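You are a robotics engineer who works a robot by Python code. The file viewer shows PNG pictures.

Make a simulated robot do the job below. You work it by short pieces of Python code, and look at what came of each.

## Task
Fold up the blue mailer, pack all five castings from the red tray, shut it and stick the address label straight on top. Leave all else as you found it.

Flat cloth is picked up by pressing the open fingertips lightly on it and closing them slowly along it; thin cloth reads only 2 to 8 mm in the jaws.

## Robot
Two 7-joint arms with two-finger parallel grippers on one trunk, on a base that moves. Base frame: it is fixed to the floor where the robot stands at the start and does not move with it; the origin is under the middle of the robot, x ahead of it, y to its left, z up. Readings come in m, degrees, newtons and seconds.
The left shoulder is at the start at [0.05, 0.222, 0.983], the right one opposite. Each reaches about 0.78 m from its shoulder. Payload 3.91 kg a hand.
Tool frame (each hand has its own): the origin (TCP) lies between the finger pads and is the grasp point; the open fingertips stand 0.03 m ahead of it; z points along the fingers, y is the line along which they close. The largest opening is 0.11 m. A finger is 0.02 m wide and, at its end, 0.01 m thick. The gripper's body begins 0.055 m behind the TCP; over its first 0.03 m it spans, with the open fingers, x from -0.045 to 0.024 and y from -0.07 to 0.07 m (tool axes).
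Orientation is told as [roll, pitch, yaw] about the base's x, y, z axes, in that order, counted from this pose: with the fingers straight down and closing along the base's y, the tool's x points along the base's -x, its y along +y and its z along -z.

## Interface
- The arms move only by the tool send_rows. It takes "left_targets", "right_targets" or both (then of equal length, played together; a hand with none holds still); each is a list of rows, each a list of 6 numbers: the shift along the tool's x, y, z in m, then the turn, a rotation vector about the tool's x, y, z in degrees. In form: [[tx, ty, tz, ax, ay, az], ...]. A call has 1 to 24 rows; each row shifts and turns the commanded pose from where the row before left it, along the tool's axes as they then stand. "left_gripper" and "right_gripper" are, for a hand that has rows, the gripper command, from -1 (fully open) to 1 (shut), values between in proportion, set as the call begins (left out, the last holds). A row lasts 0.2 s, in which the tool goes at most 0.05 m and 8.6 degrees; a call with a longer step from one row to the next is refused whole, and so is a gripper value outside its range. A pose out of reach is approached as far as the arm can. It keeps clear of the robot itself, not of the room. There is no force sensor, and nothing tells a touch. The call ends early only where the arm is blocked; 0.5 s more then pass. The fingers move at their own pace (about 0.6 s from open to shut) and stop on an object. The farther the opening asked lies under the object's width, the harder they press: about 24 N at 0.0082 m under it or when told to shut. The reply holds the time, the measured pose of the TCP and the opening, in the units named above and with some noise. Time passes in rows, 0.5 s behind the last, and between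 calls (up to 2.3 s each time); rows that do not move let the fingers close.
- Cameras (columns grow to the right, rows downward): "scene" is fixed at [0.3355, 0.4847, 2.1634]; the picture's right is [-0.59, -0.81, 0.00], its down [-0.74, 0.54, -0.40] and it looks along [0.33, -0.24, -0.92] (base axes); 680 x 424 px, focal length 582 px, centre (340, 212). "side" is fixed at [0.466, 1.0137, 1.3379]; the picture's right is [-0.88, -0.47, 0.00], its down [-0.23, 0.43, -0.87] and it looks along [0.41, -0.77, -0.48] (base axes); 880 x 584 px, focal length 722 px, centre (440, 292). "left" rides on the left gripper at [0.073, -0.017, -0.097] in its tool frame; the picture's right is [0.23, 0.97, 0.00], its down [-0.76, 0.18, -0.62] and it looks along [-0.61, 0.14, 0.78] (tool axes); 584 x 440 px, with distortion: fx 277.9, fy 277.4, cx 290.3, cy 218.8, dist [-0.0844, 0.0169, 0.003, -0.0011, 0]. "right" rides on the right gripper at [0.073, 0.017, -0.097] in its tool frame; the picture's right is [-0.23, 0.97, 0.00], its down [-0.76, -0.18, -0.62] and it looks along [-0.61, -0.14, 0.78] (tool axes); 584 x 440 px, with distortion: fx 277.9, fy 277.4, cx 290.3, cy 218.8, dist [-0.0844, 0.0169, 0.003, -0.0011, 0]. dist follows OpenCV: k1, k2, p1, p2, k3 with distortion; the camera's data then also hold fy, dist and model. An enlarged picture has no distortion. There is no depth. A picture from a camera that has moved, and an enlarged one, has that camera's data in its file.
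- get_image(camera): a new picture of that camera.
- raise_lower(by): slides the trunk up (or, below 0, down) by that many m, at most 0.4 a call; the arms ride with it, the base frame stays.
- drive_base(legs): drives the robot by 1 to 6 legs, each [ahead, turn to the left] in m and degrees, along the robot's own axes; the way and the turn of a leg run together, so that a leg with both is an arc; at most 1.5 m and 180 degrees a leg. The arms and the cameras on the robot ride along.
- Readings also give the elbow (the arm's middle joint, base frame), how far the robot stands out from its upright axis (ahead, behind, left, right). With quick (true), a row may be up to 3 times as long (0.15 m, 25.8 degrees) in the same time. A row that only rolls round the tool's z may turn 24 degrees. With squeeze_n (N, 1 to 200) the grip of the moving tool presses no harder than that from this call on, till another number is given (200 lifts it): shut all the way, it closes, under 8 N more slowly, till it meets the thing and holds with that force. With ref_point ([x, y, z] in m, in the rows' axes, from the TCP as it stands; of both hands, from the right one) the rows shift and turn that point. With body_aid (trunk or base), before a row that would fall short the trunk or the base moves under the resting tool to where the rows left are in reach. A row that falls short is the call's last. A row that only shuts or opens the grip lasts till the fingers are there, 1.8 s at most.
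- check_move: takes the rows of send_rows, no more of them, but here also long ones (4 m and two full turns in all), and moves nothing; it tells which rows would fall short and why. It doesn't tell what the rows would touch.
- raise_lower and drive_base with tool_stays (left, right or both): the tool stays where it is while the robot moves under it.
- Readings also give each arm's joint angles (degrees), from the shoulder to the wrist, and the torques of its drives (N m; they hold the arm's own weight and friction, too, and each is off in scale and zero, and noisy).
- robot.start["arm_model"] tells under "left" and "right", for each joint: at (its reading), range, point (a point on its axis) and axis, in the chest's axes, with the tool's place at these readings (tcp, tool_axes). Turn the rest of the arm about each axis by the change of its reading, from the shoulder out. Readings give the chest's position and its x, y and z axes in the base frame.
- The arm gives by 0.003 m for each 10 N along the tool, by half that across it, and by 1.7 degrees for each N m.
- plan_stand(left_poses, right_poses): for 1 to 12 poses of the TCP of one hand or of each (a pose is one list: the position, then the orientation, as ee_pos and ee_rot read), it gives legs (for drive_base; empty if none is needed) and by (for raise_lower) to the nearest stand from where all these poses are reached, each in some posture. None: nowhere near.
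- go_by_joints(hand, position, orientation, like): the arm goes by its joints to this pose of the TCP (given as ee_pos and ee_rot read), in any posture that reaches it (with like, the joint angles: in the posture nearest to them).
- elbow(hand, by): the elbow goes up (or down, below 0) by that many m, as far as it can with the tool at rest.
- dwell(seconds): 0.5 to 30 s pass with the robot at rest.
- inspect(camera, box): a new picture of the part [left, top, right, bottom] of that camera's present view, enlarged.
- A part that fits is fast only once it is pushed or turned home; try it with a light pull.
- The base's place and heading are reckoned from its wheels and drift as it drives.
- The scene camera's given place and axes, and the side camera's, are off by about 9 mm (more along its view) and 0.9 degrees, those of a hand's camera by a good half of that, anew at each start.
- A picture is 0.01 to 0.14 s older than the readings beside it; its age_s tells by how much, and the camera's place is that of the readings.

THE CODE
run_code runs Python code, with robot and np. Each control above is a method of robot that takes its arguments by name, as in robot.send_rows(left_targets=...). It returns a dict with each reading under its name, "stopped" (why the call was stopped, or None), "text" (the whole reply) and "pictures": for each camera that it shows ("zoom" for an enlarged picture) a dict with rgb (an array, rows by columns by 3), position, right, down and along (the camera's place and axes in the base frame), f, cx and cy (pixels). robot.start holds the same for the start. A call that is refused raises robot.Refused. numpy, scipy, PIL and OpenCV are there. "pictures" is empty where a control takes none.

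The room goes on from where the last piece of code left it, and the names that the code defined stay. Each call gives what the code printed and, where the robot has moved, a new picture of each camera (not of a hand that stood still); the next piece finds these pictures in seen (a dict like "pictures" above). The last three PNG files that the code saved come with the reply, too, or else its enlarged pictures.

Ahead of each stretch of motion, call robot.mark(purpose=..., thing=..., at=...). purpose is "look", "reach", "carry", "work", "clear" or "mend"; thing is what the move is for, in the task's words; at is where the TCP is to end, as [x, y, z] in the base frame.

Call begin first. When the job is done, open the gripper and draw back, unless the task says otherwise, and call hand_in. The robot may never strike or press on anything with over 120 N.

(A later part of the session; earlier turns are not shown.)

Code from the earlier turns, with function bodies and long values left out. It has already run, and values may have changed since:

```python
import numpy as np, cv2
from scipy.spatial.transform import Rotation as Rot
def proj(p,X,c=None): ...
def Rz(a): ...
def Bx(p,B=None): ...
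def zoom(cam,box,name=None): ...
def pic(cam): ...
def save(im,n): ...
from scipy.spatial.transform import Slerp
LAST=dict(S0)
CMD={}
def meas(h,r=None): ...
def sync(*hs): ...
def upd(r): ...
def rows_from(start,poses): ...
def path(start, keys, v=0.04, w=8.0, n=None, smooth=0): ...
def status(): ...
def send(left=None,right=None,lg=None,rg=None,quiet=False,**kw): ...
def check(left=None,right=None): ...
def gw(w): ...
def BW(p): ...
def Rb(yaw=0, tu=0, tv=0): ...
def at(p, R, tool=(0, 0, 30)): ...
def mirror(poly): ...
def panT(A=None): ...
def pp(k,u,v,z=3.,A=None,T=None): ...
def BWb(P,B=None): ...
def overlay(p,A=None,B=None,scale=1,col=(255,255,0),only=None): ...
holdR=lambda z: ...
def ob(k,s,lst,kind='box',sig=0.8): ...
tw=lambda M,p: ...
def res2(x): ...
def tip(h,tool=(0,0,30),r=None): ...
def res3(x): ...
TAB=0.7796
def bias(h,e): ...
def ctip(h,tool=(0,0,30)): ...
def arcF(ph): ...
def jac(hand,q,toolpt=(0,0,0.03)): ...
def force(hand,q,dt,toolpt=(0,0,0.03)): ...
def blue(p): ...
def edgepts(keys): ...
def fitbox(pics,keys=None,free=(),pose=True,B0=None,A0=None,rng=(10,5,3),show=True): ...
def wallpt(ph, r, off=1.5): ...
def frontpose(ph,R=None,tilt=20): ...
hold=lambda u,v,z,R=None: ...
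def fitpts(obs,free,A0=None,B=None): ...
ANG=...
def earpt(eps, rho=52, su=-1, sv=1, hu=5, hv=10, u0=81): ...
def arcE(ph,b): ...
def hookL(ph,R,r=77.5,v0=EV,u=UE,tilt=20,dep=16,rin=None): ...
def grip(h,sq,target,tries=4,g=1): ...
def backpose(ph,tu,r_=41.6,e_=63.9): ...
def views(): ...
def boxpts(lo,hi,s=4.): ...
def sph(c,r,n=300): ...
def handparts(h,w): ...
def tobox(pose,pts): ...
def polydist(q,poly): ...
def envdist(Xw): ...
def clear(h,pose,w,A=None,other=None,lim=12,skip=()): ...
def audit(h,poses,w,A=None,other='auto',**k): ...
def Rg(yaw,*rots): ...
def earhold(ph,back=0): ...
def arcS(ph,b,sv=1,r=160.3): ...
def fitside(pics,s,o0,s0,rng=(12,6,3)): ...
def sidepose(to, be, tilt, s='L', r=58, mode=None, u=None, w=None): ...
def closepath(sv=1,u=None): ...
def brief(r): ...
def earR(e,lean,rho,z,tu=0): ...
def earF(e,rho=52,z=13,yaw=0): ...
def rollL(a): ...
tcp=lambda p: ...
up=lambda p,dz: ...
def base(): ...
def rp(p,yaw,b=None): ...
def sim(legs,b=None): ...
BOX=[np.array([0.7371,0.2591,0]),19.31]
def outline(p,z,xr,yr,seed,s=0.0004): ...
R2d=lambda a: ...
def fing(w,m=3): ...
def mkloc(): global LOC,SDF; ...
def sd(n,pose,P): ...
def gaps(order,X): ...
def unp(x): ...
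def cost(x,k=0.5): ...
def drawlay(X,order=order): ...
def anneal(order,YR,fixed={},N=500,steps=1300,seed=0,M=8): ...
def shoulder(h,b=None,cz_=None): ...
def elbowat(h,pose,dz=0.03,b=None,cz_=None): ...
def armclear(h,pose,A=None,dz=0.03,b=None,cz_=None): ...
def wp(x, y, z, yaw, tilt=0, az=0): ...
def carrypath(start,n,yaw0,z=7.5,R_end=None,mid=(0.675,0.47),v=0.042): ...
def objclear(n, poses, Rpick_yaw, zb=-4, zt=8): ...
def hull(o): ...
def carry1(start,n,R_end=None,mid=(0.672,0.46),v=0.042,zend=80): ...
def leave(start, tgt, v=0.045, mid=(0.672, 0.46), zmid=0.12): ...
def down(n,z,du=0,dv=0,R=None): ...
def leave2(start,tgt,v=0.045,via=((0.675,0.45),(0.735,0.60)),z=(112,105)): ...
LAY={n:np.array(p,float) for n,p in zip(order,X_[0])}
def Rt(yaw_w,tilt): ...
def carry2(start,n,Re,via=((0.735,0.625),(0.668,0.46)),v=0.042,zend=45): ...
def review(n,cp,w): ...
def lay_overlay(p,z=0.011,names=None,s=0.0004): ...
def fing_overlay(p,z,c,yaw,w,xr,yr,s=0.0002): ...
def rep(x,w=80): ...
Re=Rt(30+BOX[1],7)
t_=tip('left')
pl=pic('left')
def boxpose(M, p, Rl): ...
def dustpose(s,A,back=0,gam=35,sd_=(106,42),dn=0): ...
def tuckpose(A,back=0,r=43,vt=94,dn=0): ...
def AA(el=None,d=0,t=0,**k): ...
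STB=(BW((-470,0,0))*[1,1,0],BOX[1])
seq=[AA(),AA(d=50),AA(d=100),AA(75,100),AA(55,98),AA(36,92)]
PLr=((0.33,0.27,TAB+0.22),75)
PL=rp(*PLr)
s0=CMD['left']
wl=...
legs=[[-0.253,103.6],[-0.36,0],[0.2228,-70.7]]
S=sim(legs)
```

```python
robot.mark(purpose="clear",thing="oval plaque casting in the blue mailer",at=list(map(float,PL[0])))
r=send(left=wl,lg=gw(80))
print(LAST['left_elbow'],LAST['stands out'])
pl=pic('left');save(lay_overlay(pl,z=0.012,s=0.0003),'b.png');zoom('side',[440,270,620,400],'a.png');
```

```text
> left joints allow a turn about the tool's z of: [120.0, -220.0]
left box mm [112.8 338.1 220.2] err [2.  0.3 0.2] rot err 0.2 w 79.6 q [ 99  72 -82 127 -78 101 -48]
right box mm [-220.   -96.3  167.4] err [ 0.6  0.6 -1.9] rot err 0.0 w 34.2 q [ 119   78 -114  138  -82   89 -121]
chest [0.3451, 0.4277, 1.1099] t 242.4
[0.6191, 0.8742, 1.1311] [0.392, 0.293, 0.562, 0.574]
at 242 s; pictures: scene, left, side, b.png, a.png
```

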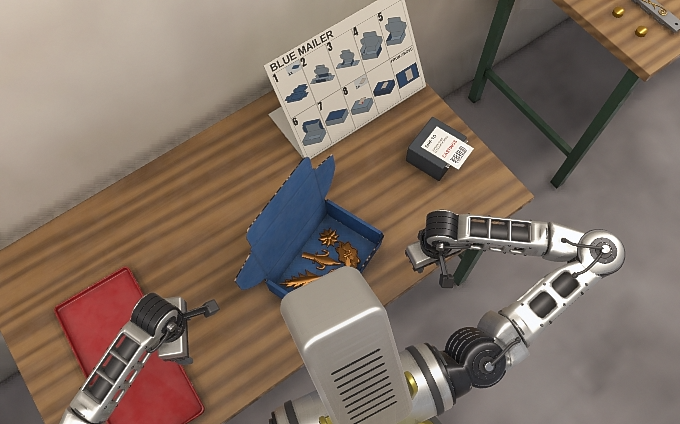

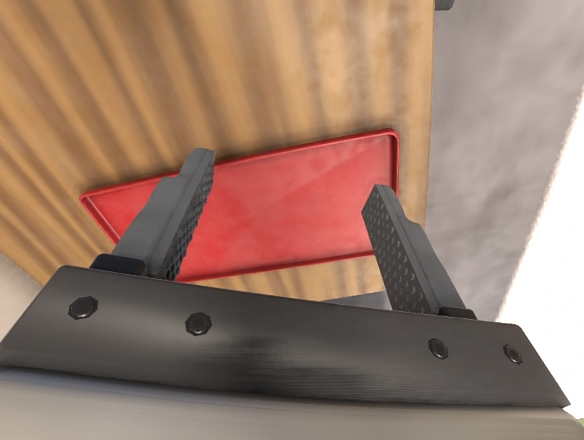

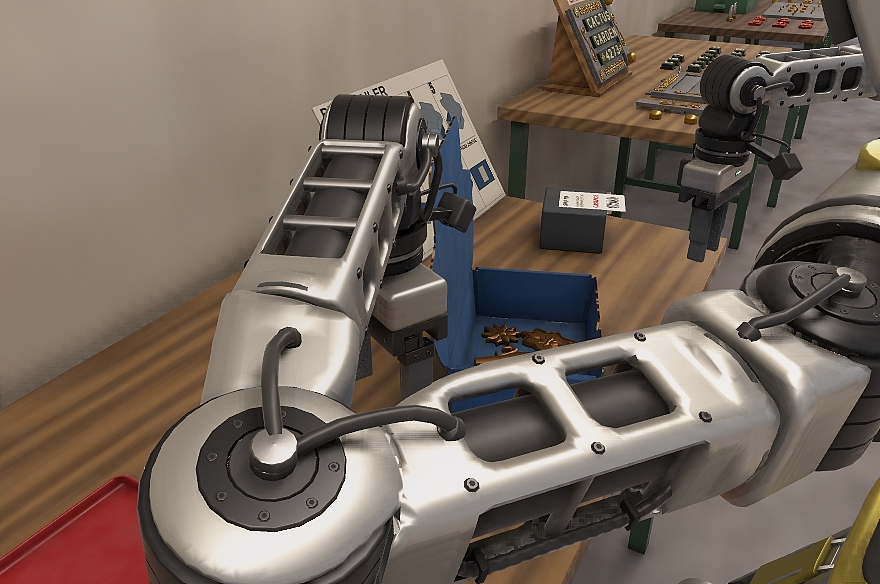

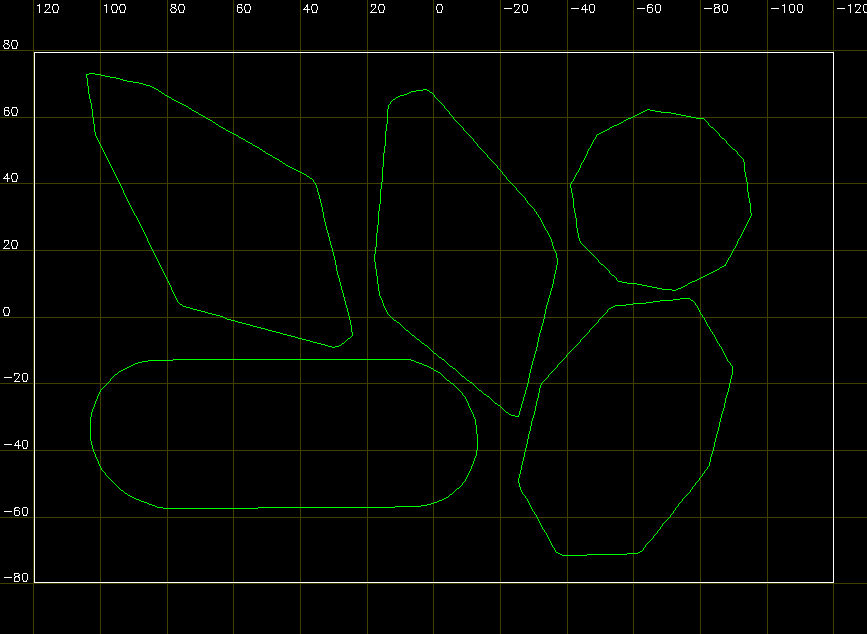

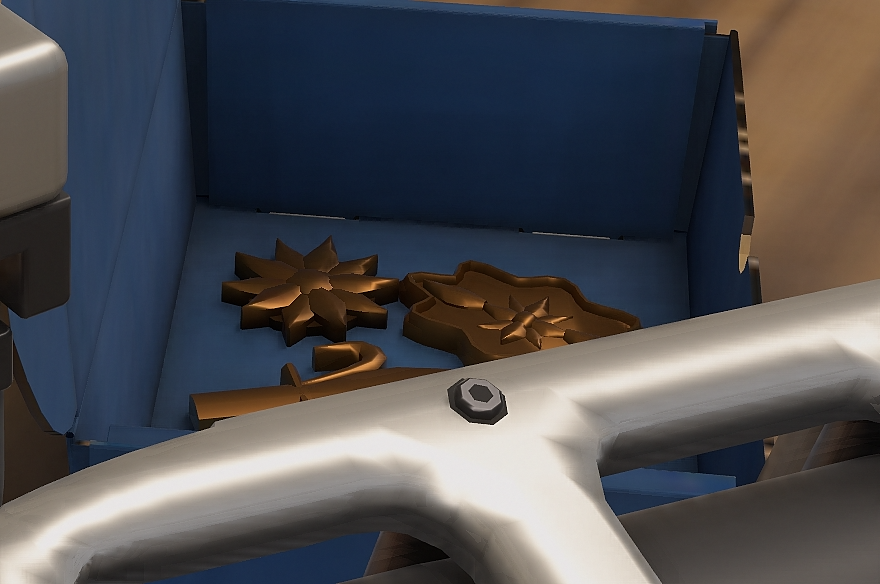

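```python
def rel(p,b):
    c,h=base();M=Rz(h-b[1]);return (c+M@(p[0]-b[0]),M@p[1])
def checkb(b,left=None,right=None):
    k={}
    if left: k['left_targets']=rows_from(CMD['left'],[rel(p,b) for p in left])
    if right: k['right_targets']=rows_from(CMD['right'],[rel(p,b) for p in right])
    for kk,v in k.items(): print(kk,robot.check_move(**{kk:v})['text'])
def labR(yaw,pitch,side=1):
    # hand pointing along azimuth yaw, pitched down; closing up and down; camera to the left (side=1) or right
    z=Rz(yaw)@[np.cos(np.radians(pitch)),0,-np.sin(np.radians(pitch))];x=Rz(yaw)@[0,side,0];return np.stack([x,np.cross(z,x),z],1)
seqD=[AA(),AA(d=25),AA(d=50),AA(d=75),AA(d=100),AA(75,100),AA(55,98),AA(36,92)]
seqT=[AA(55,90,0),AA(50,90,40),AA(42,90,80),AA(32,90,95),AA(19,90,94)]
Ls=[dustpose('L',seqD[0],70)]+[dustpose('L',A) for A in seqD]+[dustpose('L',seqD[-1],55)]
Ls+=[at((-130,200,190),Rz(BOX[1]-50)@Rz(-BOX[1])@Ls[-1][1])]+[tuckpose(seqT[1],60),tuckpose(seqT[0],40)]+[tuckpose(A) for A in seqT]+[tuckpose(seqT[-1],60)]
Rs=[dustpose('R',seqD[0],70)]+[dustpose('R',A) for A in seqD]+[dustpose('R',seqD[-1],55)]
checkb(STB,left=Ls,right=Rs)
lab0=np.array([0.735,-0.19,0.855])
for side in(1,-1):
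  for pitch in(0,15):
    R=labR(17,pitch,side);R2_=labR(BOX[1],pitch+10,side)
    print(side,pitch,end=' ');checkb(STB,right=Rs+[at((-60,-30,140),Rb(180,tu=-40)),(lab0-R[:,2]*0.08+[0,0.1,0.08],R),(lab0-R[:,2]*0.06,R),(lab0-R[:,2]*0.01,R),(lab0-R[:,2]*0.06+[0,0,0.06],R),at((-40,0,130),R2_),at((-40,0,95),R2_)])
```

```text
left_targets left hand would fall short: row 9, 10, 11, 12, 13 (row 9: joint 3, 5 at its end (1 is at the shoulder); short by 0.032 m and 13.0 degrees; another posture of the arm reaches the last pose; with body_aid the robot looks for a place from which the rows are in reach)
right_targets right hand would fall short: row 9, 10 (row 9: joint 3, 5 at its end (1 is at the shoulder); short by 0.029 m and 13.0 degrees; another posture of the arm reaches the last pose; with body_aid the robot looks for a place from which the rows are in reach)
1 0 right_targets right hand would fall short: row 9, 10, 11, 12, 13, 14, 15, 16 (row 9: joint 3, 5 at its end (1 is at the shoulder); short by 0.029 m and 13.0 degrees; another posture of the arm reaches the last pose; with body_aid the robot looks for a place from which the rows are in reach)
1 15 right_targets right hand would fall short: row 9, 10, 11, 12, 13, 14, 15, 16 (row 9: joint 3, 5 at its end (1 is at the shoulder); short by 0.029 m and 13.0 degrees; another posture of the arm reaches the last pose; with body_aid the robot looks for a place from which the rows are in reach)
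-1 0 right_targets right hand would fall short: row 9, 10, 11, 12, 13, 14, 15, 16, 17 (row 9: joint 3, 5 at its end (1 is at the shoulder); short by 0.029 m and 13.0 degrees; another posture of the arm reaches the last pose; with body_aid the robot looks for a place from which the rows are in reach)
-1 15 right_targets right hand would fall short: row 9, 10, 11, 12, 13, 14, 15, 16, 17 (row 9: joint 3, 5 at its end (1 is at the shoulder); short by 0.029 m and 13.0 degrees; another posture of the arm reaches the last pose; with body_aid the robot looks for a place from which the rows are in reach)
at 242 s; pictures: scene, side
```

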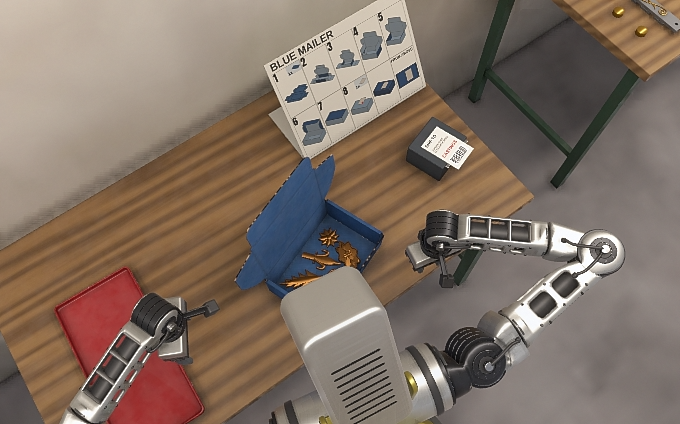

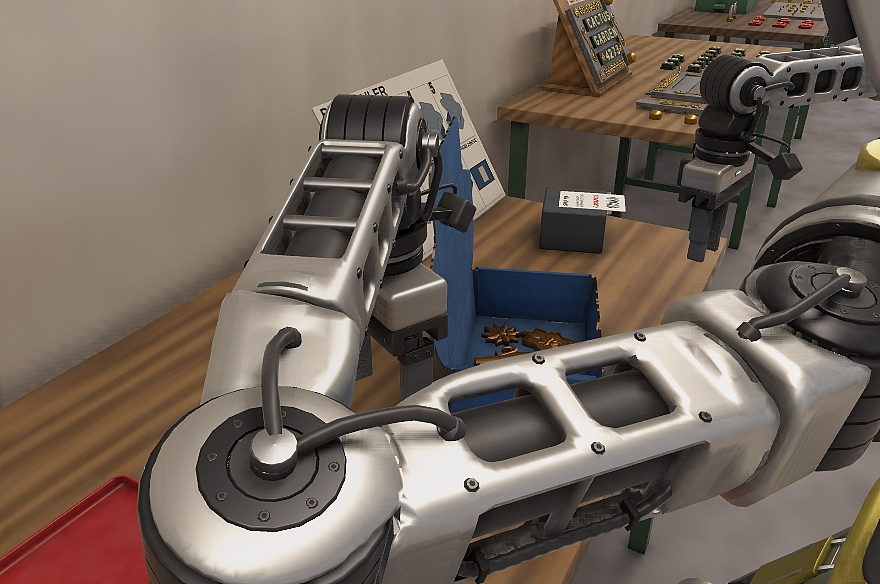

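```python
AM=robot.start['arm_model']
print(AM['left'].keys() if isinstance(AM['left'],dict) else type(AM['left']))
import json;print(json.dumps(AM['left'])[:1800]);print(json.dumps(AM['right'])[:1800])
```

```text
dict_keys(['at', 'range', 'point', 'axis', 'slides', 'tcp', 'tool_axes'])
{"at": [112.89, 37.58, -84.24, 74.85, -76.73, 113.39, -139.01], "range": [[-66.0, 170.0], [-23.0, 147.0], [-147.0, 147.0], [2.0, 144.0], [-164.0, 164.0], [-115.0, 115.0], [-172.0, 172.0]], "point": [[0.05, 0.1578, 0.0], [0.05, 0.2222, 0.0], [0.1152, 0.2767, 0.0275], [0.2777, 0.388, 0.0983], [0.3529, 0.3484, 0.1392], [0.4886, 0.2305, 0.217], [0.4886, 0.2306, 0.162]], "axis": [[0.0, -1.0, 0.0], [-0.3889, 0.0, 0.9213], [-0.7301, -0.6099, -0.3082], [0.4433, -0.0795, -0.8928], [-0.6927, 0.6018, -0.3975], [0.6555, 0.7552, 0.0011], [-0.0012, -0.0004, 1.0]], "slides": [false, false, false, false, false, false, false], "tcp": [0.4888, 0.2306, 0.027], "tool_axes": [[-1.0, -0.0006, -0.0012], [-0.0006, 1.0, 0.0004], [0.0012, 0.0004, -1.0]]}
{"at": [112.67, 39.51, -73.36, 102.18, -64.05, 115.16, -108.8], "range": [[-66.0, 170.0], [-23.0, 147.0], [-147.0, 147.0], [2.0, 144.0], [-164.0, 164.0], [-115.0, 115.0], [-172.0, 172.0]], "point": [[0.05, -0.1578, 0.0], [0.05, -0.2222, 0.0], [0.1136, -0.279, 0.0265], [0.2709, -0.3968, 0.0985], [0.3136, -0.3272, 0.1456], [0.3708, -0.1594, 0.2289], [0.3708, -0.1594, 0.1739]], "axis": [[0.0, -1.0, 0.0], [0.3854, 0.0, -0.9228], [0.7119, -0.6362, 0.2973], [-0.5374, -0.2209, 0.8139], [0.2918, 0.8568, 0.4252], [-0.9466, 0.3223, 0.0001], [-0.0001, 0.0001, -1.0]], "slides": [false, false, false, false, false, false, false], "tcp": [0.3707, -0.1594, 0.0389], "tool_axes": [[-1.0, 0.0001, 0.0001], [0.0001, 1.0, 0.0001], [-0.0001, 0.0001, -1.0]]}
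at 242 s; pictures: none, as the robot has not moved
```

```python
def rotv(a,t): return Rot.from_rotvec(a*t).as_matrix()
def dav(R,a1,a2,a3):
    # both solutions of R = Rot(a1,t1) Rot(a2,t2) Rot(a3,t3)
    out=[];k=a1@R@a3;A=a1@a3-(a1@a2)*(a2@a3);Bq=a1@np.cross(a2,a3);C=k-(a1@a2)*(a2@a3);r=np.hypot(A,Bq)
    def sp1(a,p,q): p=p-a*(a@p);q=q-a*(a@q);return np.arctan2(a@np.cross(p,q),p@q)
    for s in(1,-1):
        t2=np.arctan2(Bq,A)+s*np.arccos(np.clip(C/r,-1,1));R2=rotv(a2,t2);t1=sp1(a1,R2@a3,R@a3);t3=-sp1(a3,R2.T@a1,R.T@a1);out.append(np.degrees([t1,t2,t3]))
    return out
RNG=np.array(AM['left']['range'])
def ik(h,pose,psi,b=None,cz_=None):
    # psi: elbow's swivel, 0 = out to the side, + = up; gives q for q6>0 and q6<0, elbow (world)
    m=AM[h];ax=[np.array(a)/np.linalg.norm(a) for a in m['axis']];pt=np.array(m['point']);q0=np.array(m['at']);c,hd=b or base();o=c+[0,0,cz_ or LAST['chest position'][2]]
    P=Rz(-hd)@(pose[0]-o);R=Rz(-hd)@pose[1];T0=np.array(m['tool_axes']).T;S=pt[1];W0_=pt[5];E0=pt[3];Wt=P+R@T0.T@(W0_-np.array(m['tcp']));d=np.linalg.norm(Wt-S)
    ts=np.radians(np.linspace(2,150,75)-q0[3]);ds=[np.linalg.norm(E0+rotv(ax[3],t)@(W0_-E0)-S) for t in ts[::2]] if h not in ik.c else ik.c[h];ik.c[h]=ds
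    if d>ds[0]: return None
    t4=np.interp(d,ds[::-1],ts[::2][::-1]);R4=rotv(ax[3],t4);w=E0+R4@(W0_-E0)-S;e=w/np.linalg.norm(w);n=E0-S-e*(e@(E0-S));rr=np.linalg.norm(n);n/=rr
    e2=(Wt-S)/d;o_=np.cross([0,0,1],e2);o_/=np.linalg.norm(o_);u=np.cross(e2,o_);o_*=1 if h=='left' else -1;n2=np.cos(np.radians(psi))*o_+np.sin(np.radians(psi))*u
    Rs=np.stack([e2,n2,np.cross(e2,n2)],1)@np.stack([e,n,np.cross(e,n)],1).T;wrap=lambda x:(x+180)%360-180
    sh=[wrap(s+q0[:3]) for s in dav(Rs,*ax[:3])];sh=max(sh,key=lambda q:np.minimum(q-RNG[:3,0],RNG[:3,1]-q).min())
    ws=sorted([wrap(s+q0[4:]) for s in dav((Rs@R4).T@R@T0.T,*ax[4:])],key=lambda q:-q[1])
    return [np.r_[sh,np.degrees(t4)+q0[3],q] for q in ws],o+Rz(hd)@(S+Rs@(E0-S))
ik.c={}
marg=lambda q:np.minimum(q-RNG[:,0],RNG[:,1]-q).min()
for psi in(-10,0,10): print(psi,[x.round() for x in ik('left',meas('left'),psi)[0]],ik('left',meas('left'),psi)[1].round(3))
print(LAST['left_joint angles'],LAST['left_elbow'])
def scan(h,poses,b,cz_,br=0,psis=range(-90,46,15)):
    for i,p in enumerate(poses):
        row=[];bq=None
        for psi in psis:
            s=ik(h,p,psi,b,cz_)
            if s is None: row.append('  --');continue
            mg=marg(s[0][br]);row.append('%4d'%mg)
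            if bq is None or mg>bq[0]: bq=(mg,s[0][br],s[1])
        print('%2d'%i,''.join(row),'' if bq is None else (bq[1].round().astype(int),bq[2].round(2)))
for cz_ in(1.11,0.98):
    print('chest',cz_,list(range(-90,46,15)));scan('left',Ls,STB,cz_)
```

```text
-10 [array([ 86.,  70., -68., 127., -80., 105., -47.]), array([  86.,   70.,  -68.,  127.,  100., -105.,  133.])] [0.625 0.873 1.11 ]
0 [array([113.,  71., -98., 127., -76.,  96., -49.]), array([113.,  71., -98., 127., 104., -96., 131.])] [0.614 0.877 1.152]
10 [array([-43., 112.,  55., 127., -72.,  88., -52.]), array([-43., 112.,  55., 127., 108., -88., 128.])] [0.602 0.874 1.195]
[98.8, 71.8, -82.2, 127.2, -77.9, 101.0, -48.3] [0.6191, 0.8742, 1.1311]
chest 1.11 [-90, -75, -60, -45, -30, -15, 0, 15, 30, 45]
 0  -11  -6  -1   4  10  15  20  24  20   4 (array([ 107,   32, -109,   45,  -37,   90,  -76]), array([0.46, 0.55, 1.18]))
 1   -8  -2   3  10  17  24  30  35  21   5 (array([ 102,   32, -108,   54,  -40,   80,  -73]), array([0.46, 0.55, 1.16]))
 2   -7   0   8  18  28  38  47  35  16   0 (array([ 95,  46, -91,  82, -66,  67, -31]), array([0.41, 0.59, 1.13]))
 3   -6   0   8  18  28  40  44  34  15   0 (array([ 96,  49, -90, 100, -88,  63,  12]), array([0.39, 0.6 , 1.13]))
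 4  -11  -4   1   9  18  29  37  37  21   6 (array([  96,   43,  -88,  107, -106,   74,   52]), array([0.42, 0.58, 1.14]))
 5   -7 -14  -7  -2   4  13  24  35  28  15 (array([ 109,   29, -103,  103, -105,   80,   85]), array([0.47, 0.54, 1.19]))
 6   10   0 -12  -8   3  12  18  18  18  13 (array([  88,   35,  -92,  125, -142,   95,  100]), array([0.46, 0.56, 1.1 ]))
 7   10  10  10   7   0  -7 -15  -7   0   6 (array([  0,   0, -32, 133, 144,  72,  32]), array([0.29, 0.32, 0.81]))
 8   18  18  18  18  18  18  11   3  -1 -14 (array([-15,   9, -31, 126, 117,  38,  60]), array([0.2 , 0.35, 0.82]))
 9   11  11  11  11  11   6  -3 -10 -15 -15 (array([-20,  18, -39, 132, 107,  46,  69]), array([0.16, 0.38, 0.84]))
10    5   5   5   5   5   5   3   5   0  -4 (array([ -8,  -8,  44, 138, -89,  93, -51]), array([0.25, 0.3 , 0.81]))
11    6  17  27  36  44  45  45  36   6   5 (array([ 34,  63, -41,  98, -23,  65,  10]), array([0.27, 0.61, 1.  ]))
12   10  21  31  40  47  48  48  33   7   8 (array([ 49,  60, -51,  96, -20,  62,  59]), array([0.31, 0.61, 1.01]))
13   14  25  36  45  45  45  45  33   9   7 (array([ 32,  40, -20,  99, -51,  69,  80]), array([0.34, 0.55, 0.92]))
14   13  25  36  40  40  40  40  34   9   3 (array([ 22,  39, -17, 103, -52,  69,  32]), array([0.3 , 0.54, 0.9 ]))
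15   12  23  34  43  43  43  43  39  13  -4 (array([ 16,  38, -17, 100, -54,  71, -24]), array([0.29, 0.52, 0.89]))
16   11  22  33  43  47  47  47  42  17  -1 (array([ 20,  46, -32,  96, -41,  64, -62]), array([0.28, 0.55, 0.91]))
17   10  21  31  41  49  51  51  45  20   1 (array([ 28,  52, -51,  93, -27,  59, -90]), array([0.29, 0.58, 0.94]))
18    1  12  22  31  39  45  48  50  24   2 (array([  58,   63,  -94,   88,    2,   65, -111]), array([0.3 , 0.61, 1.03]))
chest 0.98 [-90, -75, -60, -45, -30, -15, 0, 15, 30, 45]
 0   --  --  --  --  --  --  --  --  --  -- 
 1  -12  -8  -3   1   7  12  16  20  22   6 (array([ 119,   23, -125,   41,  -21,   92,  -74]), array([0.47, 0.51, 1.1 ]))
 2  -14  -7   0   9  18  27  35  35  17   1 (array([112,  41, -93,  72, -57,  80, -30]), array([0.42, 0.57, 1.07]))
 3  -17 -10  -1   8  18  29  40  36  17   2 (array([114,  44, -90,  90, -74,  75,   9]), array([0.4 , 0.58, 1.07]))
 4  -20 -16 -10  -1   8  19  30  42  25  10 (array([ 126,   38, -104,   97,  -81,   73,   44]), array([0.4 , 0.56, 1.12]))
 5  -18 -20 -18 -13  -5   4  14  25  34  20 (array([ 133,   24, -112,   93,  -81,   78,   73]), array([0.43, 0.5 , 1.16]))
 6   -8 -13 -14 -11  -5   3  13  23  23  21 (array([ 118,   34,  -96,  121, -115,   90,   97]), array([0.43, 0.55, 1.1 ]))
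 7    5   5   1  -8 -11   0   5   5   5   5 (array([ 23, -14, -29, 139, 145,  98,  14]), array([0.42, 0.3 , 0.72]))
 8    1   1   1   1   1   1   1  -6 -15  -5 (array([ -2,   1, -32, 142, 140,  59,  26]), array([0.28, 0.33, 0.68]))
 9   -6  -6  -6  -6  -6  -6  -7 -11 -12  -9 (array([ -7,   7, -42, 150, 129,  63,  32]), array([0.24, 0.34, 0.68]))
10   -3  -3  -3  -3  -3  -3  -3  -3  -3  -3 (array([ 12,  12,  43, 147, -87,  92, -14]), array([0.31, 0.43, 0.7 ]))
11   11  22  33  40  40  40  40  14  26  15 (array([ 36,  49, -10, 103, -43,  73,  47]), array([0.32, 0.58, 0.83]))
12   14  25  35  43  46  46  46  20  20  10 (array([ 57,  56, -36,  97, -30,  64,  85]), array([0.33, 0.61, 0.9 ]))
13   17  29  39  43  43  43  43  24  17   8 (array([ 51,  43, -23, 100, -47,  66,  97]), array([0.38, 0.58, 0.85]))
14   17  29  35  35  35  35  35  22  21  10 (array([ 36,  33,  -7, 108, -60,  75,  59]), array([0.37, 0.53, 0.79]))
15   15  27  34  34  34  34  34  25  12  12 (array([ 27,  31,  -5, 110, -62,  76,   4]), array([0.34, 0.52, 0.76]))
16   14  26  35  35  35  35  35  28   5  13 (array([ 23,  30,  -4, 109, -62,  77, -26]), array([0.33, 0.51, 0.75]))
17   13  25  35  35  35  35  35  32   5   8 (array([ 17,  29,  -4, 108, -63,  78, -44]), array([0.31, 0.5 , 0.74]))
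18    6  17  28  37  40  40  40  32   2  11 (array([ 19,  54, -17, 103, -36,  69, -62]), array([0.26, 0.58, 0.82]))
at 242 s; pictures: none, as the robot has not moved
```

```python
def dustpose(s,A,back=0,gam=35,sd_=(106,42),dn=0,flip=1):
    sv=1 if s=='L' else -1;g=np.radians(gam);ax=np.array([np.cos(g),sv*np.sin(g),0]);x=flip*np.array([np.sin(g),-sv*np.cos(g),0]);z=-ax
    return boxpose(panT(A)['d'+s],np.array([159+sd_[0],sv*(116.5+sd_[1]),1.5+dn])+back*ax,np.stack([x,np.cross(z,x),z],1))
def bestm(h,p,b,cz_,psis=(-20,-10,0,10,20)):
    m=-99
    for psi in psis:
        s=ik(h,p,psi,b,cz_)
        if s is not None:
            q=s[0][0].copy();q[4]=q[4]-360 if q[4]>90 else q[4];m=max(m,marg(q))
    return round(m)
for flip,gam,sd_ in((1,35,(106,42)),(1,25,(108,48)),(1,20,(106,54)),(-1,20,(108,46)),(-1,10,(108,50)),(-1,0,(104,55))):
    A=AA(60,98);print('flip',flip,'gam',gam,[x for x in clear('left',dustpose('L',A,0,gam,sd_,flip=flip),3,A,None,lim=25) if x[1] in('lid','tuck')])
    for su,cz_ in((-470,1.11),(-520,1.11),(-470,1.2),(-520,1.2),(-520,1.04)):
        b=(BW((su,0,0))*[1,1,0],BOX[1])
        ps=[dustpose('L',AA(),65,gam,sd_,flip=flip)]+[dustpose('L',A,0,gam,sd_,flip=flip) for A in(AA(),AA(d=50),AA(d=100),AA(75,98),AA(60,94),AA(50,91),AA(42,90))]+[dustpose('L',AA(50,90),50,gam,sd_,flip=flip)]
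        print('  ',su,cz_,[bestm('left',p,b,cz_) for p in ps])
```

```text
flip 1 gam 35 []
   -470 1.11 [27, 34, 44, 38, 18, 1, -19, -33, -18]
   -520 1.11 [-99, -99, 52, 38, 29, 2, -18, -31, -18]
   -470 1.2 [33, 41, 44, 38, 14, -13, -30, -41, -29]
   -520 1.2 [-99, -99, 57, 42, 16, -11, -28, -40, -29]
   -520 1.04 [-99, -99, 45, 37, 30, 13, -7, -22, -5]
flip 1 gam 25 []
   -470 1.11 [23, 33, 44, 38, 22, 10, -5, -20, -2]
   -520 1.11 [-99, -99, 45, 39, 33, 16, -4, -18, -1]
   -470 1.2 [34, 38, 48, 37, 24, 0, -18, -30, -17]
   -520 1.2 [-99, -99, 48, 40, 30, 2, -16, -29, -16]
   -520 1.04 [-99, -99, 39, 32, 35, 19, 9, -7, 3]
flip 1 gam 20 []
   -470 1.11 [22, 31, 42, 36, 24, 11, 2, -14, -2]
   -520 1.11 [-99, -99, 40, 37, 36, 21, 3, -12, 6]
   -470 1.2 [32, 36, 44, 37, 26, 6, -12, -25, -11]
   -520 1.2 [-99, -99, 45, 38, 34, 9, -10, -24, -9]
   -520 1.04 [-99, -99, 35, 30, 38, 21, 13, 0, 4]
flip -1 gam 20 []
   -470 1.11 [22, 31, 2, 36, 26, 12, 3, -12, -2]
   -520 1.11 [-99, -99, -5, 36, 37, 22, 4, -11, 7]
   -470 1.2 [32, 36, 1, 37, 27, 7, -11, -24, -10]
   -520 1.2 [-99, -99, -6, 38, 35, 10, -9, -23, -8]
   -520 1.04 [-99, -99, -2, 30, 40, 22, 14, 1, 5]
flip -1 gam 10 [('body', 'tuck', 16)]
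   -470 1.11 [18, 27, -1, 32, 32, 16, 9, 2, 1]
   -520 1.11 [-99, -99, -2, 30, 37, 27, 19, 4, 10]
   -470 1.2 [29, 35, -1, 36, 33, 20, 2, -12, 5]
   -520 1.2 [-99, -99, -3, 36, 43, 25, 5, -10, 7]
   -520 1.04 [-99, -99, 1, 22, 39, 28, 18, 13, 11]
flip -1 gam 0 [('body', 'tuck', 6), ('wrist', 'tuck', 24)]
   -470 1.11 [14, 22, -4, 26, 37, 22, 13, 10, 6]
   -520 1.11 [-99, -99, 3, 21, 37, 33, 24, 18, 16]
   -470 1.2 [24, 31, -4, 34, 40, 25, 16, 1, 10]
   -520 1.2 [-99, -99, 2, 31, 43, 36, 20, 4, 20]
   -520 1.04 [-99, -99, 7, 13, 36, 35, 24, 18, 18]
at 242 s; pictures: none, as the robot has not moved
```

```python
for gam,sd_ in((20,(108,52)),(15,(110,54)),(10,(112,55))):
    print('gam',gam,[[x for x in clear('left',dustpose('L',A,0,gam,sd_),3,A,None,lim=30) if x[1] in('lid','tuck')] for A in(AA(),AA(60,98))])
    for su,cz_ in((-470,1.11),(-480,1.06),(-490,1.11),(-490,1.06)):
        b=(BW((su,0,0))*[1,1,0],BOX[1])
        ps=[dustpose('L',AA(),50,gam,sd_)]+[dustpose('L',A,0,gam,sd_) for A in(AA(),AA(d=50),AA(d=100),AA(75,98),AA(60,94),AA(52,91),AA(45,90))]+[dustpose('L',AA(52,90),45,gam,sd_)]
        print('  ',su,cz_,[bestm('left',p,b,cz_) for p in ps],round(elbowat('left',ps[0],b=b,cz_=cz_)[3],3))
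b=(BW((-475,0,0))*[1,1,0],BOX[1])
for dy in(0,40):
    R=labR(17+dy,0,1);R2_=labR(BOX[1]+dy,12,1)
    for br in(0,1):
        print('label grip turned',dy,'branch',br);scan('right',[(lab0-R[:,2]*0.07,R),(lab0-R[:,2]*0.015,R),at((-45,0,95),R2_)],b,1.08,br)
```

```text
gam 20 [[], [('cam', 'tuck', 29)]]
   -470 1.11 [24, 31, 42, 36, 24, 11, 6, -8, -1] 0.553
   -480 1.06 [14, 23, 37, 32, 28, 12, 7, 2, -1] 0.575
   -490 1.11 [20, 27, 41, 36, 29, 15, 6, -7, 2] 0.573
   -490 1.06 [10, 21, 36, 32, 30, 14, 9, 2, 1] 0.585
gam 15 [[('cam', 'tuck', 24)], [('cam', 'tuck', 27)]]
   -470 1.11 [22, 29, 36, 34, 27, 12, 8, 0, 0] 0.555
   -480 1.06 [12, 21, 35, 29, 32, 14, 8, 5, 1] 0.577
   -490 1.11 [18, 25, 35, 34, 32, 16, 12, 0, 3] 0.575
   -490 1.06 [-99, 19, 35, 29, 34, 16, 10, 7, 3] 0.587
gam 10 [[('cam', 'tuck', 15)], [('cam', 'tuck', 26)]]
   -470 1.11 [19, 26, 35, 31, 31, 15, 9, 6, 1] 0.557
   -480 1.06 [10, 19, 30, 26, 36, 17, 10, 6, 4] 0.58
   -490 1.11 [16, 23, 35, 31, 36, 19, 13, 8, 5] 0.576
   -490 1.06 [-99, 17, 29, 25, 38, 19, 12, 8, 5] 0.589
label grip turned 0 branch 0
 0    1   3   5   0  -5   7  -1  -1  -2  -1 (array([-59,  11,  40, 127, -27,  22, 154]), array([ 0.21, -0.24,  0.92]))
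 1    5  10   9   5  -4  10   2  -5  -3   5 (array([ -19,  -12,   59,  125,  -91,   55, -161]), array([ 0.31, -0.08,  0.8 ]))
 2   22  22  22  16   9   3  -8  -9   2   8 (array([  0,   0, -53, 122, 122,  68, -43]), array([ 0.42, -0.07,  0.78]))
label grip turned 0 branch 1
 0    1   3   8  15  16   7  -1  -1  -2  -1 (array([-50,   1,  46, 127, 126, -31,  -3]), array([ 0.21, -0.18,  0.88]))
 1    5  11  18  18  18  -7   2  -5  -3   5 (array([-29,  -4,  50, 125,  97, -42,  18]), array([ 0.28, -0.13,  0.81]))
 2   22  22  18   8  -2  -1   0   0   3   8 (array([  0,   0, -53, 122, -58, -68, 137]), array([ 0.42, -0.07,  0.78]))
label grip turned 40 branch 0
 0    0   7   3  -2  -5   3   9   7   8  14 (array([  79,  110, -132,   94,   29,   71,  122]), array([ 0.42, -0.39,  1.08]))
 1    7   8   4  -1  -6   4  10   2   6  22 (array([  71,  104, -125,   99,   37,   64,  116]), array([ 0.45, -0.39,  1.09]))
 2    8   2  -7 -13  -2   5  11  13   9  -1 (array([  85,   39, -124,  131,  150,   58,   22]), array([ 0.69, -0.17,  1.05]))
label grip turned 40 branch 1
 0    0  10  20  29  25  13  -1 -15   0  13 (array([-29,  25,  57,  94, 127, -85,   5]), array([ 0.35, -0.26,  0.84]))
 1    7  18  29  38  26  12  -3 -10   6  21 (array([-27,  25,  49,  99, 125, -76,   6]), array([ 0.35, -0.26,  0.84]))
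 2   13  13  13  13  13   2  -1  13   9  -1 (array([ -8,   3, -21, 131,  25, -48,  69]), array([ 0.39, -0.11,  0.78]))
at 242 s; pictures: none, as the robot has not moved
```

```python
STB=(BW((-480,0,0))*[1,1,0],BOX[1])
legs=[[-0.253,103.6],[-0.350,0],[0.2045,-70.7]];S=sim(legs);print(S[-1],STB)
robot.mark(purpose="reach",thing="dust flaps of the blue mailer's lid",at=list(map(float,rp(*PLr,S[-1])[0])))
r=upd(robot.drive_base(legs=legs));print(r['text']);print(r['stopped'])
sync();status()
z=views();pl=pic('left');pr=pic('right')
B_,A_=fitbox([z[1],z[0]],keys=['F','B','lid','tuck','dL','dR','oL','oR'],free=('F','B','lid'),pose=True)
save(overlay(z[1],A_,B_,scale=1.5),'a.png');save(np.hstack([overlay(pl,A_,B_),overlay(pr,A_,B_)]),'b.png')
```

```text
(array([0.2838, 0.1001, 0.    ]), 19.30000000000014) (array([0.2841, 0.1004, 0.    ]), 19.31)
clock: 252.0
left_ee_pos: [0.4962, 0.4665, 0.9998]
left_ee_rot: [-0.1, 0.1, 93.6]
left_width: 0.0796
left_joint angles: [98.3, 71.8, -82.6, 127.4, -78.5, 100.3, -48.5]
left_joint torques: [8.3, -0.75, 5.6, -0.64, -0.03, -0.12, -0.06]
left_elbow: [0.2647, 0.63, 1.136]
right_ee_pos: [0.6308, -0.0613, 0.9476]
right_ee_rot: [0.2, 0.1, 18.7]
right_width: 0.0342
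right_joint angles: [118.0, 78.1, -114.1, 138.6, -83.5, 88.0, -120.8]
right_joint torques: [5.69, -3.38, 5.37, -0.3, -0.09, 0.04, 0.02]
right_elbow: [0.5523, -0.3387, 1.1461]
trunk travel left (down, up): [-0.357, 0.125]
robot x, y, heading: [0.2712, 0.1028, 19.0]
stands out: [0.392, 0.293, 0.562, 0.573]
chest position: [0.2705, 0.1026, 1.1155]
chest axes: [[0.9466, 0.3224, 0.0003], [-0.3224, 0.9466, 0.0], [-0.0002, -0.0001, 1.0]]
cut short: leg 1
None
left box mm [-158.8  275.4  220.2] err [0. 0. 0.] rot err 0.0 w 79.6 q [ 98  72 -83 127 -78 100 -48]
right box mm [-206.3 -267.2  168. ] err [0. 0. 0.] rot err 0.0 w 34.2 q [ 118   78 -114  139  -84   88 -121]
chest [0.2705, 0.1026, 1.1155] t 252.0
fit [0.7372 0.2591] 19.32 {'F': np.float64(84.2), 'B': np.float64(85.1), 'lid': np.float64(-0.6)} n [151, 178] med 0.29
at 252 s; pictures: scene, right, left, side, a.png, b.png
```

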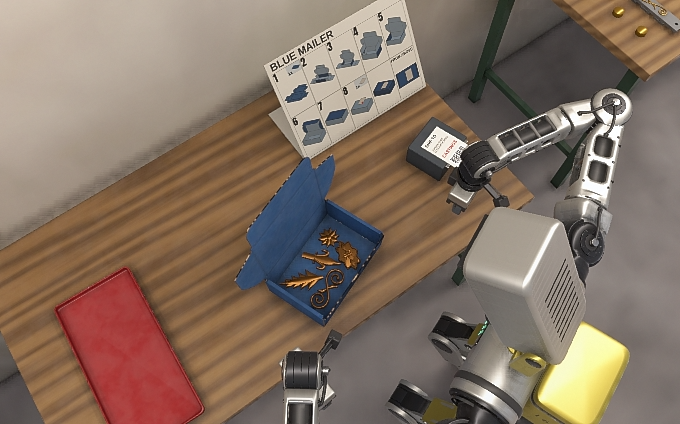

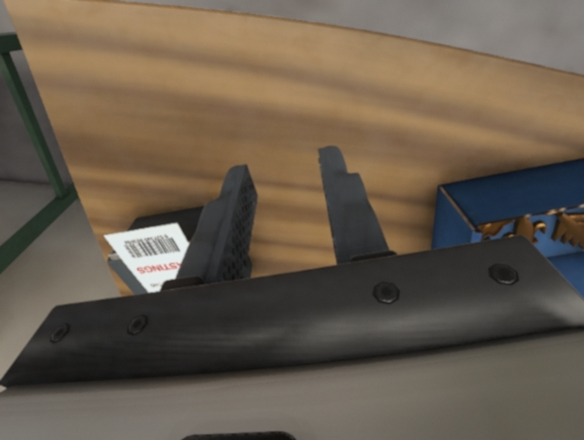

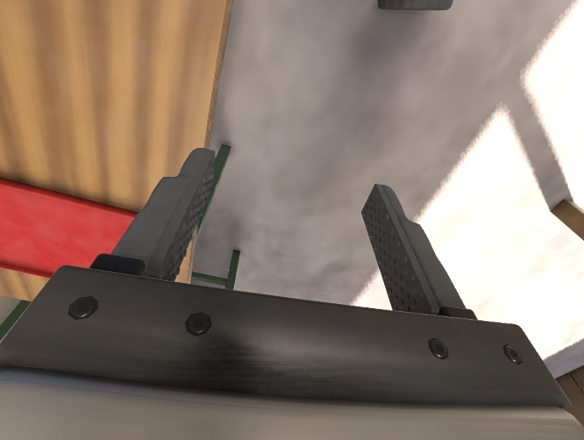

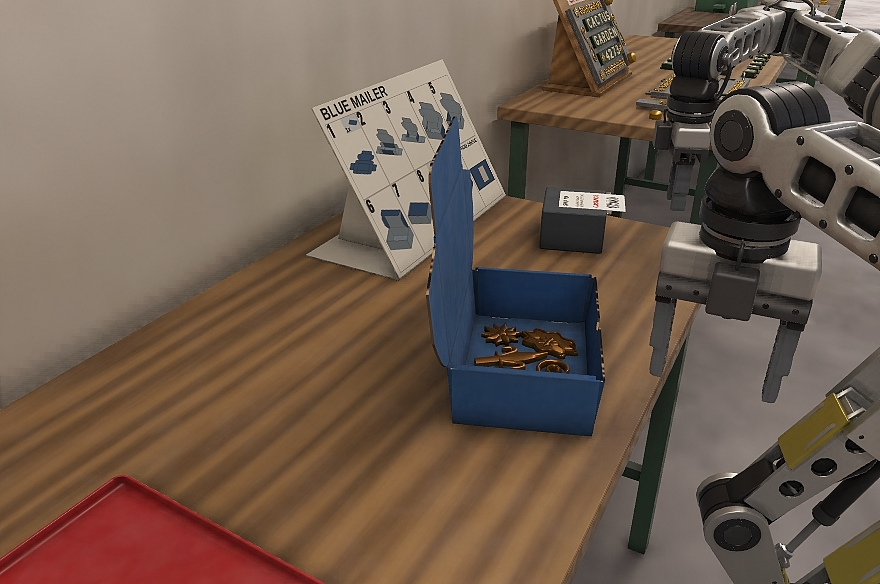

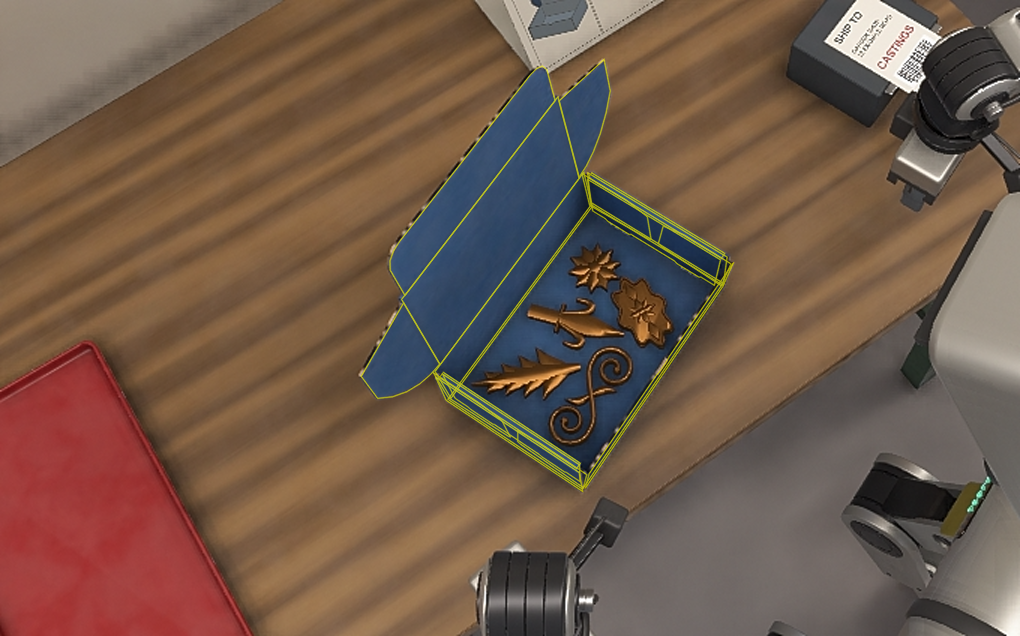

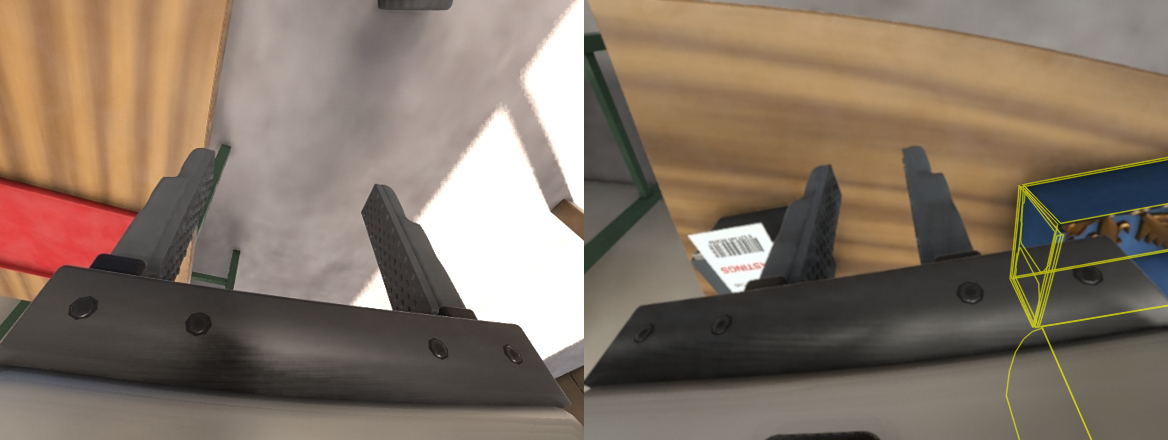

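```python
def handov(p,h,scale=1,im=None,w=None):
    im=(p['rgb'] if im is None else im).copy();P,R=meas(h);w=(w or LAST[h+'_width']*1000)/2
    for s in(1,-1):
        for loop in([(-10,s*w,30),(10,s*w,30),(10,s*(w+10),30),(-10,s*(w+10),30),(-10,s*w,30)],[(-10,s*w,30),(-10,s*w,-30)],[(10,s*w,30),(10,s*w,-30)]):
            q=proj(p,P+np.array(loop)/1000@R.T);cv2.polylines(im,[np.round((q*scale-0.5)*16).astype(np.int32)],False,(0,255,0),1,cv2.LINE_AA,4)
    return im
z1=zoom('side',[635,290,815,410]);z2=zoom('side',[630,150,750,230]);z3=zoom('right',[420,140,584,264])
save(np.hstack([handov(z1,'left'),handov(z2,'right')]),'a.png');save(overlay(z3,A_,B_),'b.png')
ANG.update(F=84.2,B=85.1,lid=-0.5);GAM=12;SD=(110,54)
dp=lambda s,A,back=0,dn=0:dustpose(s,A,back,GAM,SD,dn)
seqD=[AA(),AA(d=25),AA(d=50),AA(d=75),AA(d=100),AA(80,99),AA(68,96),AA(56,91)]
check(left=[dp('L',seqD[0],42)]+[dp('L',A) for A in seqD]+[dp('L',seqD[-1],35)],right=[dp('R',seqD[0],42)]+[dp('R',A) for A in seqD]+[dp('R',seqD[-1],35)])
print(elbowat('left',dp('L',AA(),42))[3],elbowat('right',dp('R',AA(),42))[3],tcp(dp('L',AA(),42)))
```

```text
left every row is in reach
right every row is in reach
0.5725871661765863 0.5750115443374432 [104.6 185.5 258.8]
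at 252 s; pictures: scene, side, a.png, b.png
```

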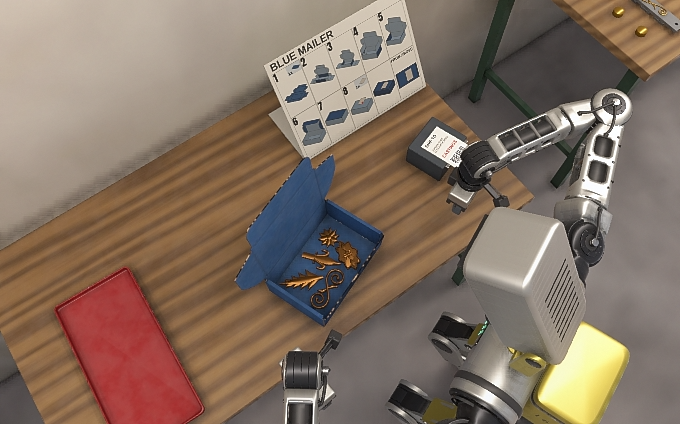

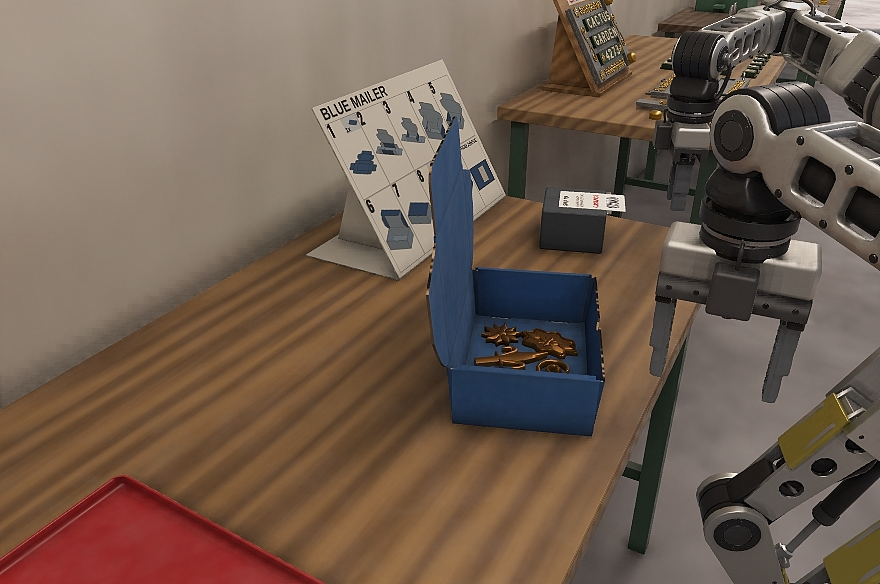

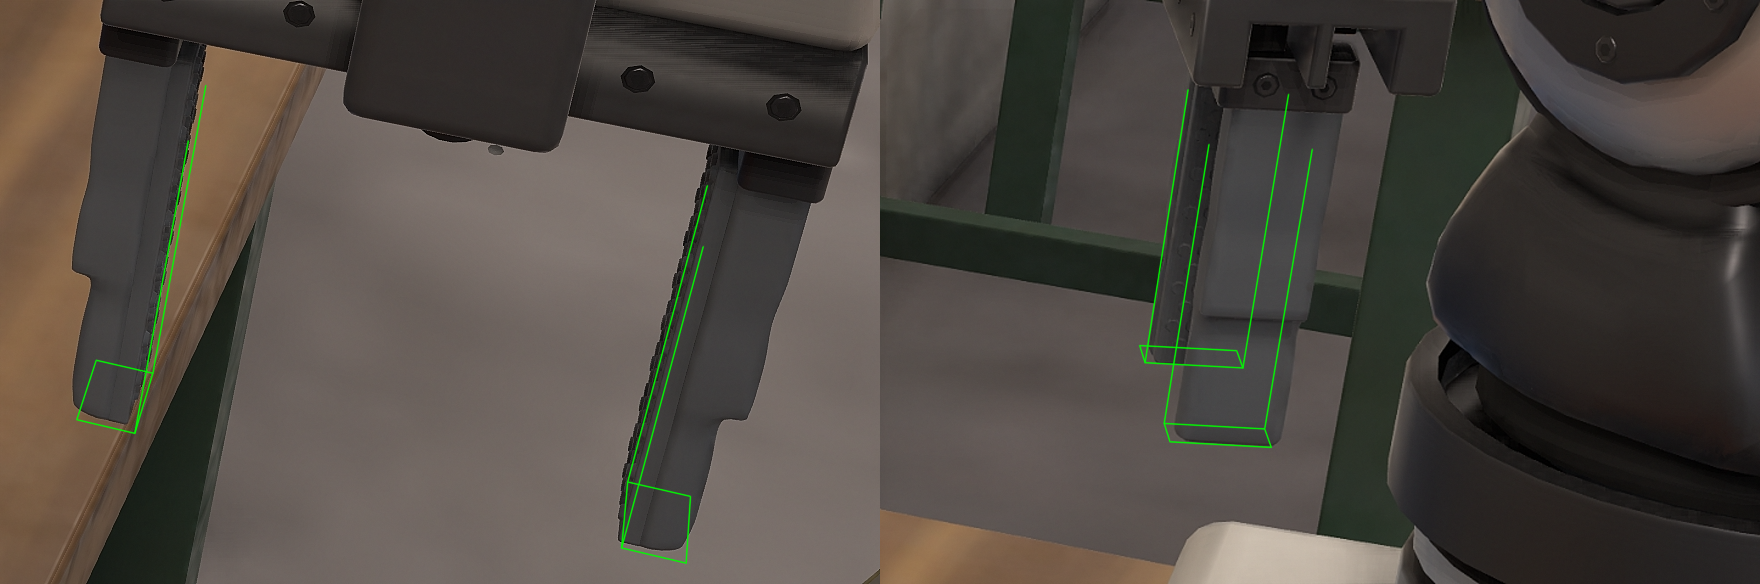

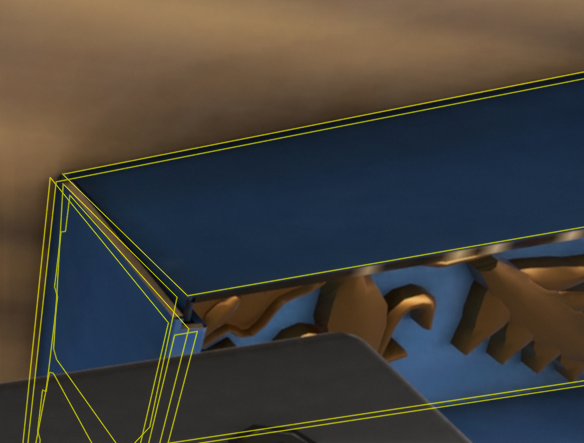

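```python
preL=dp('L',AA(),42);preR=dp('R',AA(),42)
def viaR(a,b,f): return Slerp([0,1],Rot.from_matrix([a[1],b[1]]))([f]).as_matrix()[0]
aL=path(CMD['left'],[at((40,205,262),viaR(CMD['left'],preL,0.85),(0,0,0)),preL],n=13,smooth=12)
aR=path(CMD['right'],[at((40,-205,260),viaR(CMD['right'],preR,0.88),(0,0,0)),preR],n=13,smooth=12)
audit('left',aL,36,ANG,other=None,lim=20);audit('right',aR,36,ANG,other=None,lim=20);check(left=aL,right=aR)
print(max(np.linalg.norm(r_[3:]) for r_ in rows_from(CMD['right'],aR)))
robot.mark(purpose="reach",thing="dust flaps of the blue mailer's lid",at=list(map(float,dp('L',AA())[0])))
r=send(left=aL,right=aR,lg=gw(36),rg=gw(36),squeeze_n=200)
pl=pic('left');pr=pic('right')
save(np.hstack([overlay(pl,scale=1.5,only=['lid','dL','tuck','B','oL']),overlay(pr,scale=1.5,only=['lid','dR','tuck','B','oR'])]),'a.png')
```

```text
left 11 f-/dL:20
left every row is in reach
right every row is in reach
7.177563339933877
  > left joints allow a turn about the tool's z of: [100.0, -240.0] | right joints allow a turn about the tool's z of: [250.0, -100.0]
left box mm [105.1 186.4 258.5] err [ 0.4  1.  -0.3] rot err 0.3 w 36.6 q [ 99  16 -85  33 -78 103 -69]
right box mm [ 105.4 -189.3  259. ] err [ 0.8 -3.8  0.2] rot err 0.2 w 36.5 q [ 106   14 -109   30  -56   98  -75]
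chest [0.2708, 0.1028, 1.115] t 255.8
at 256 s; pictures: scene, right, left, side, a.png
```

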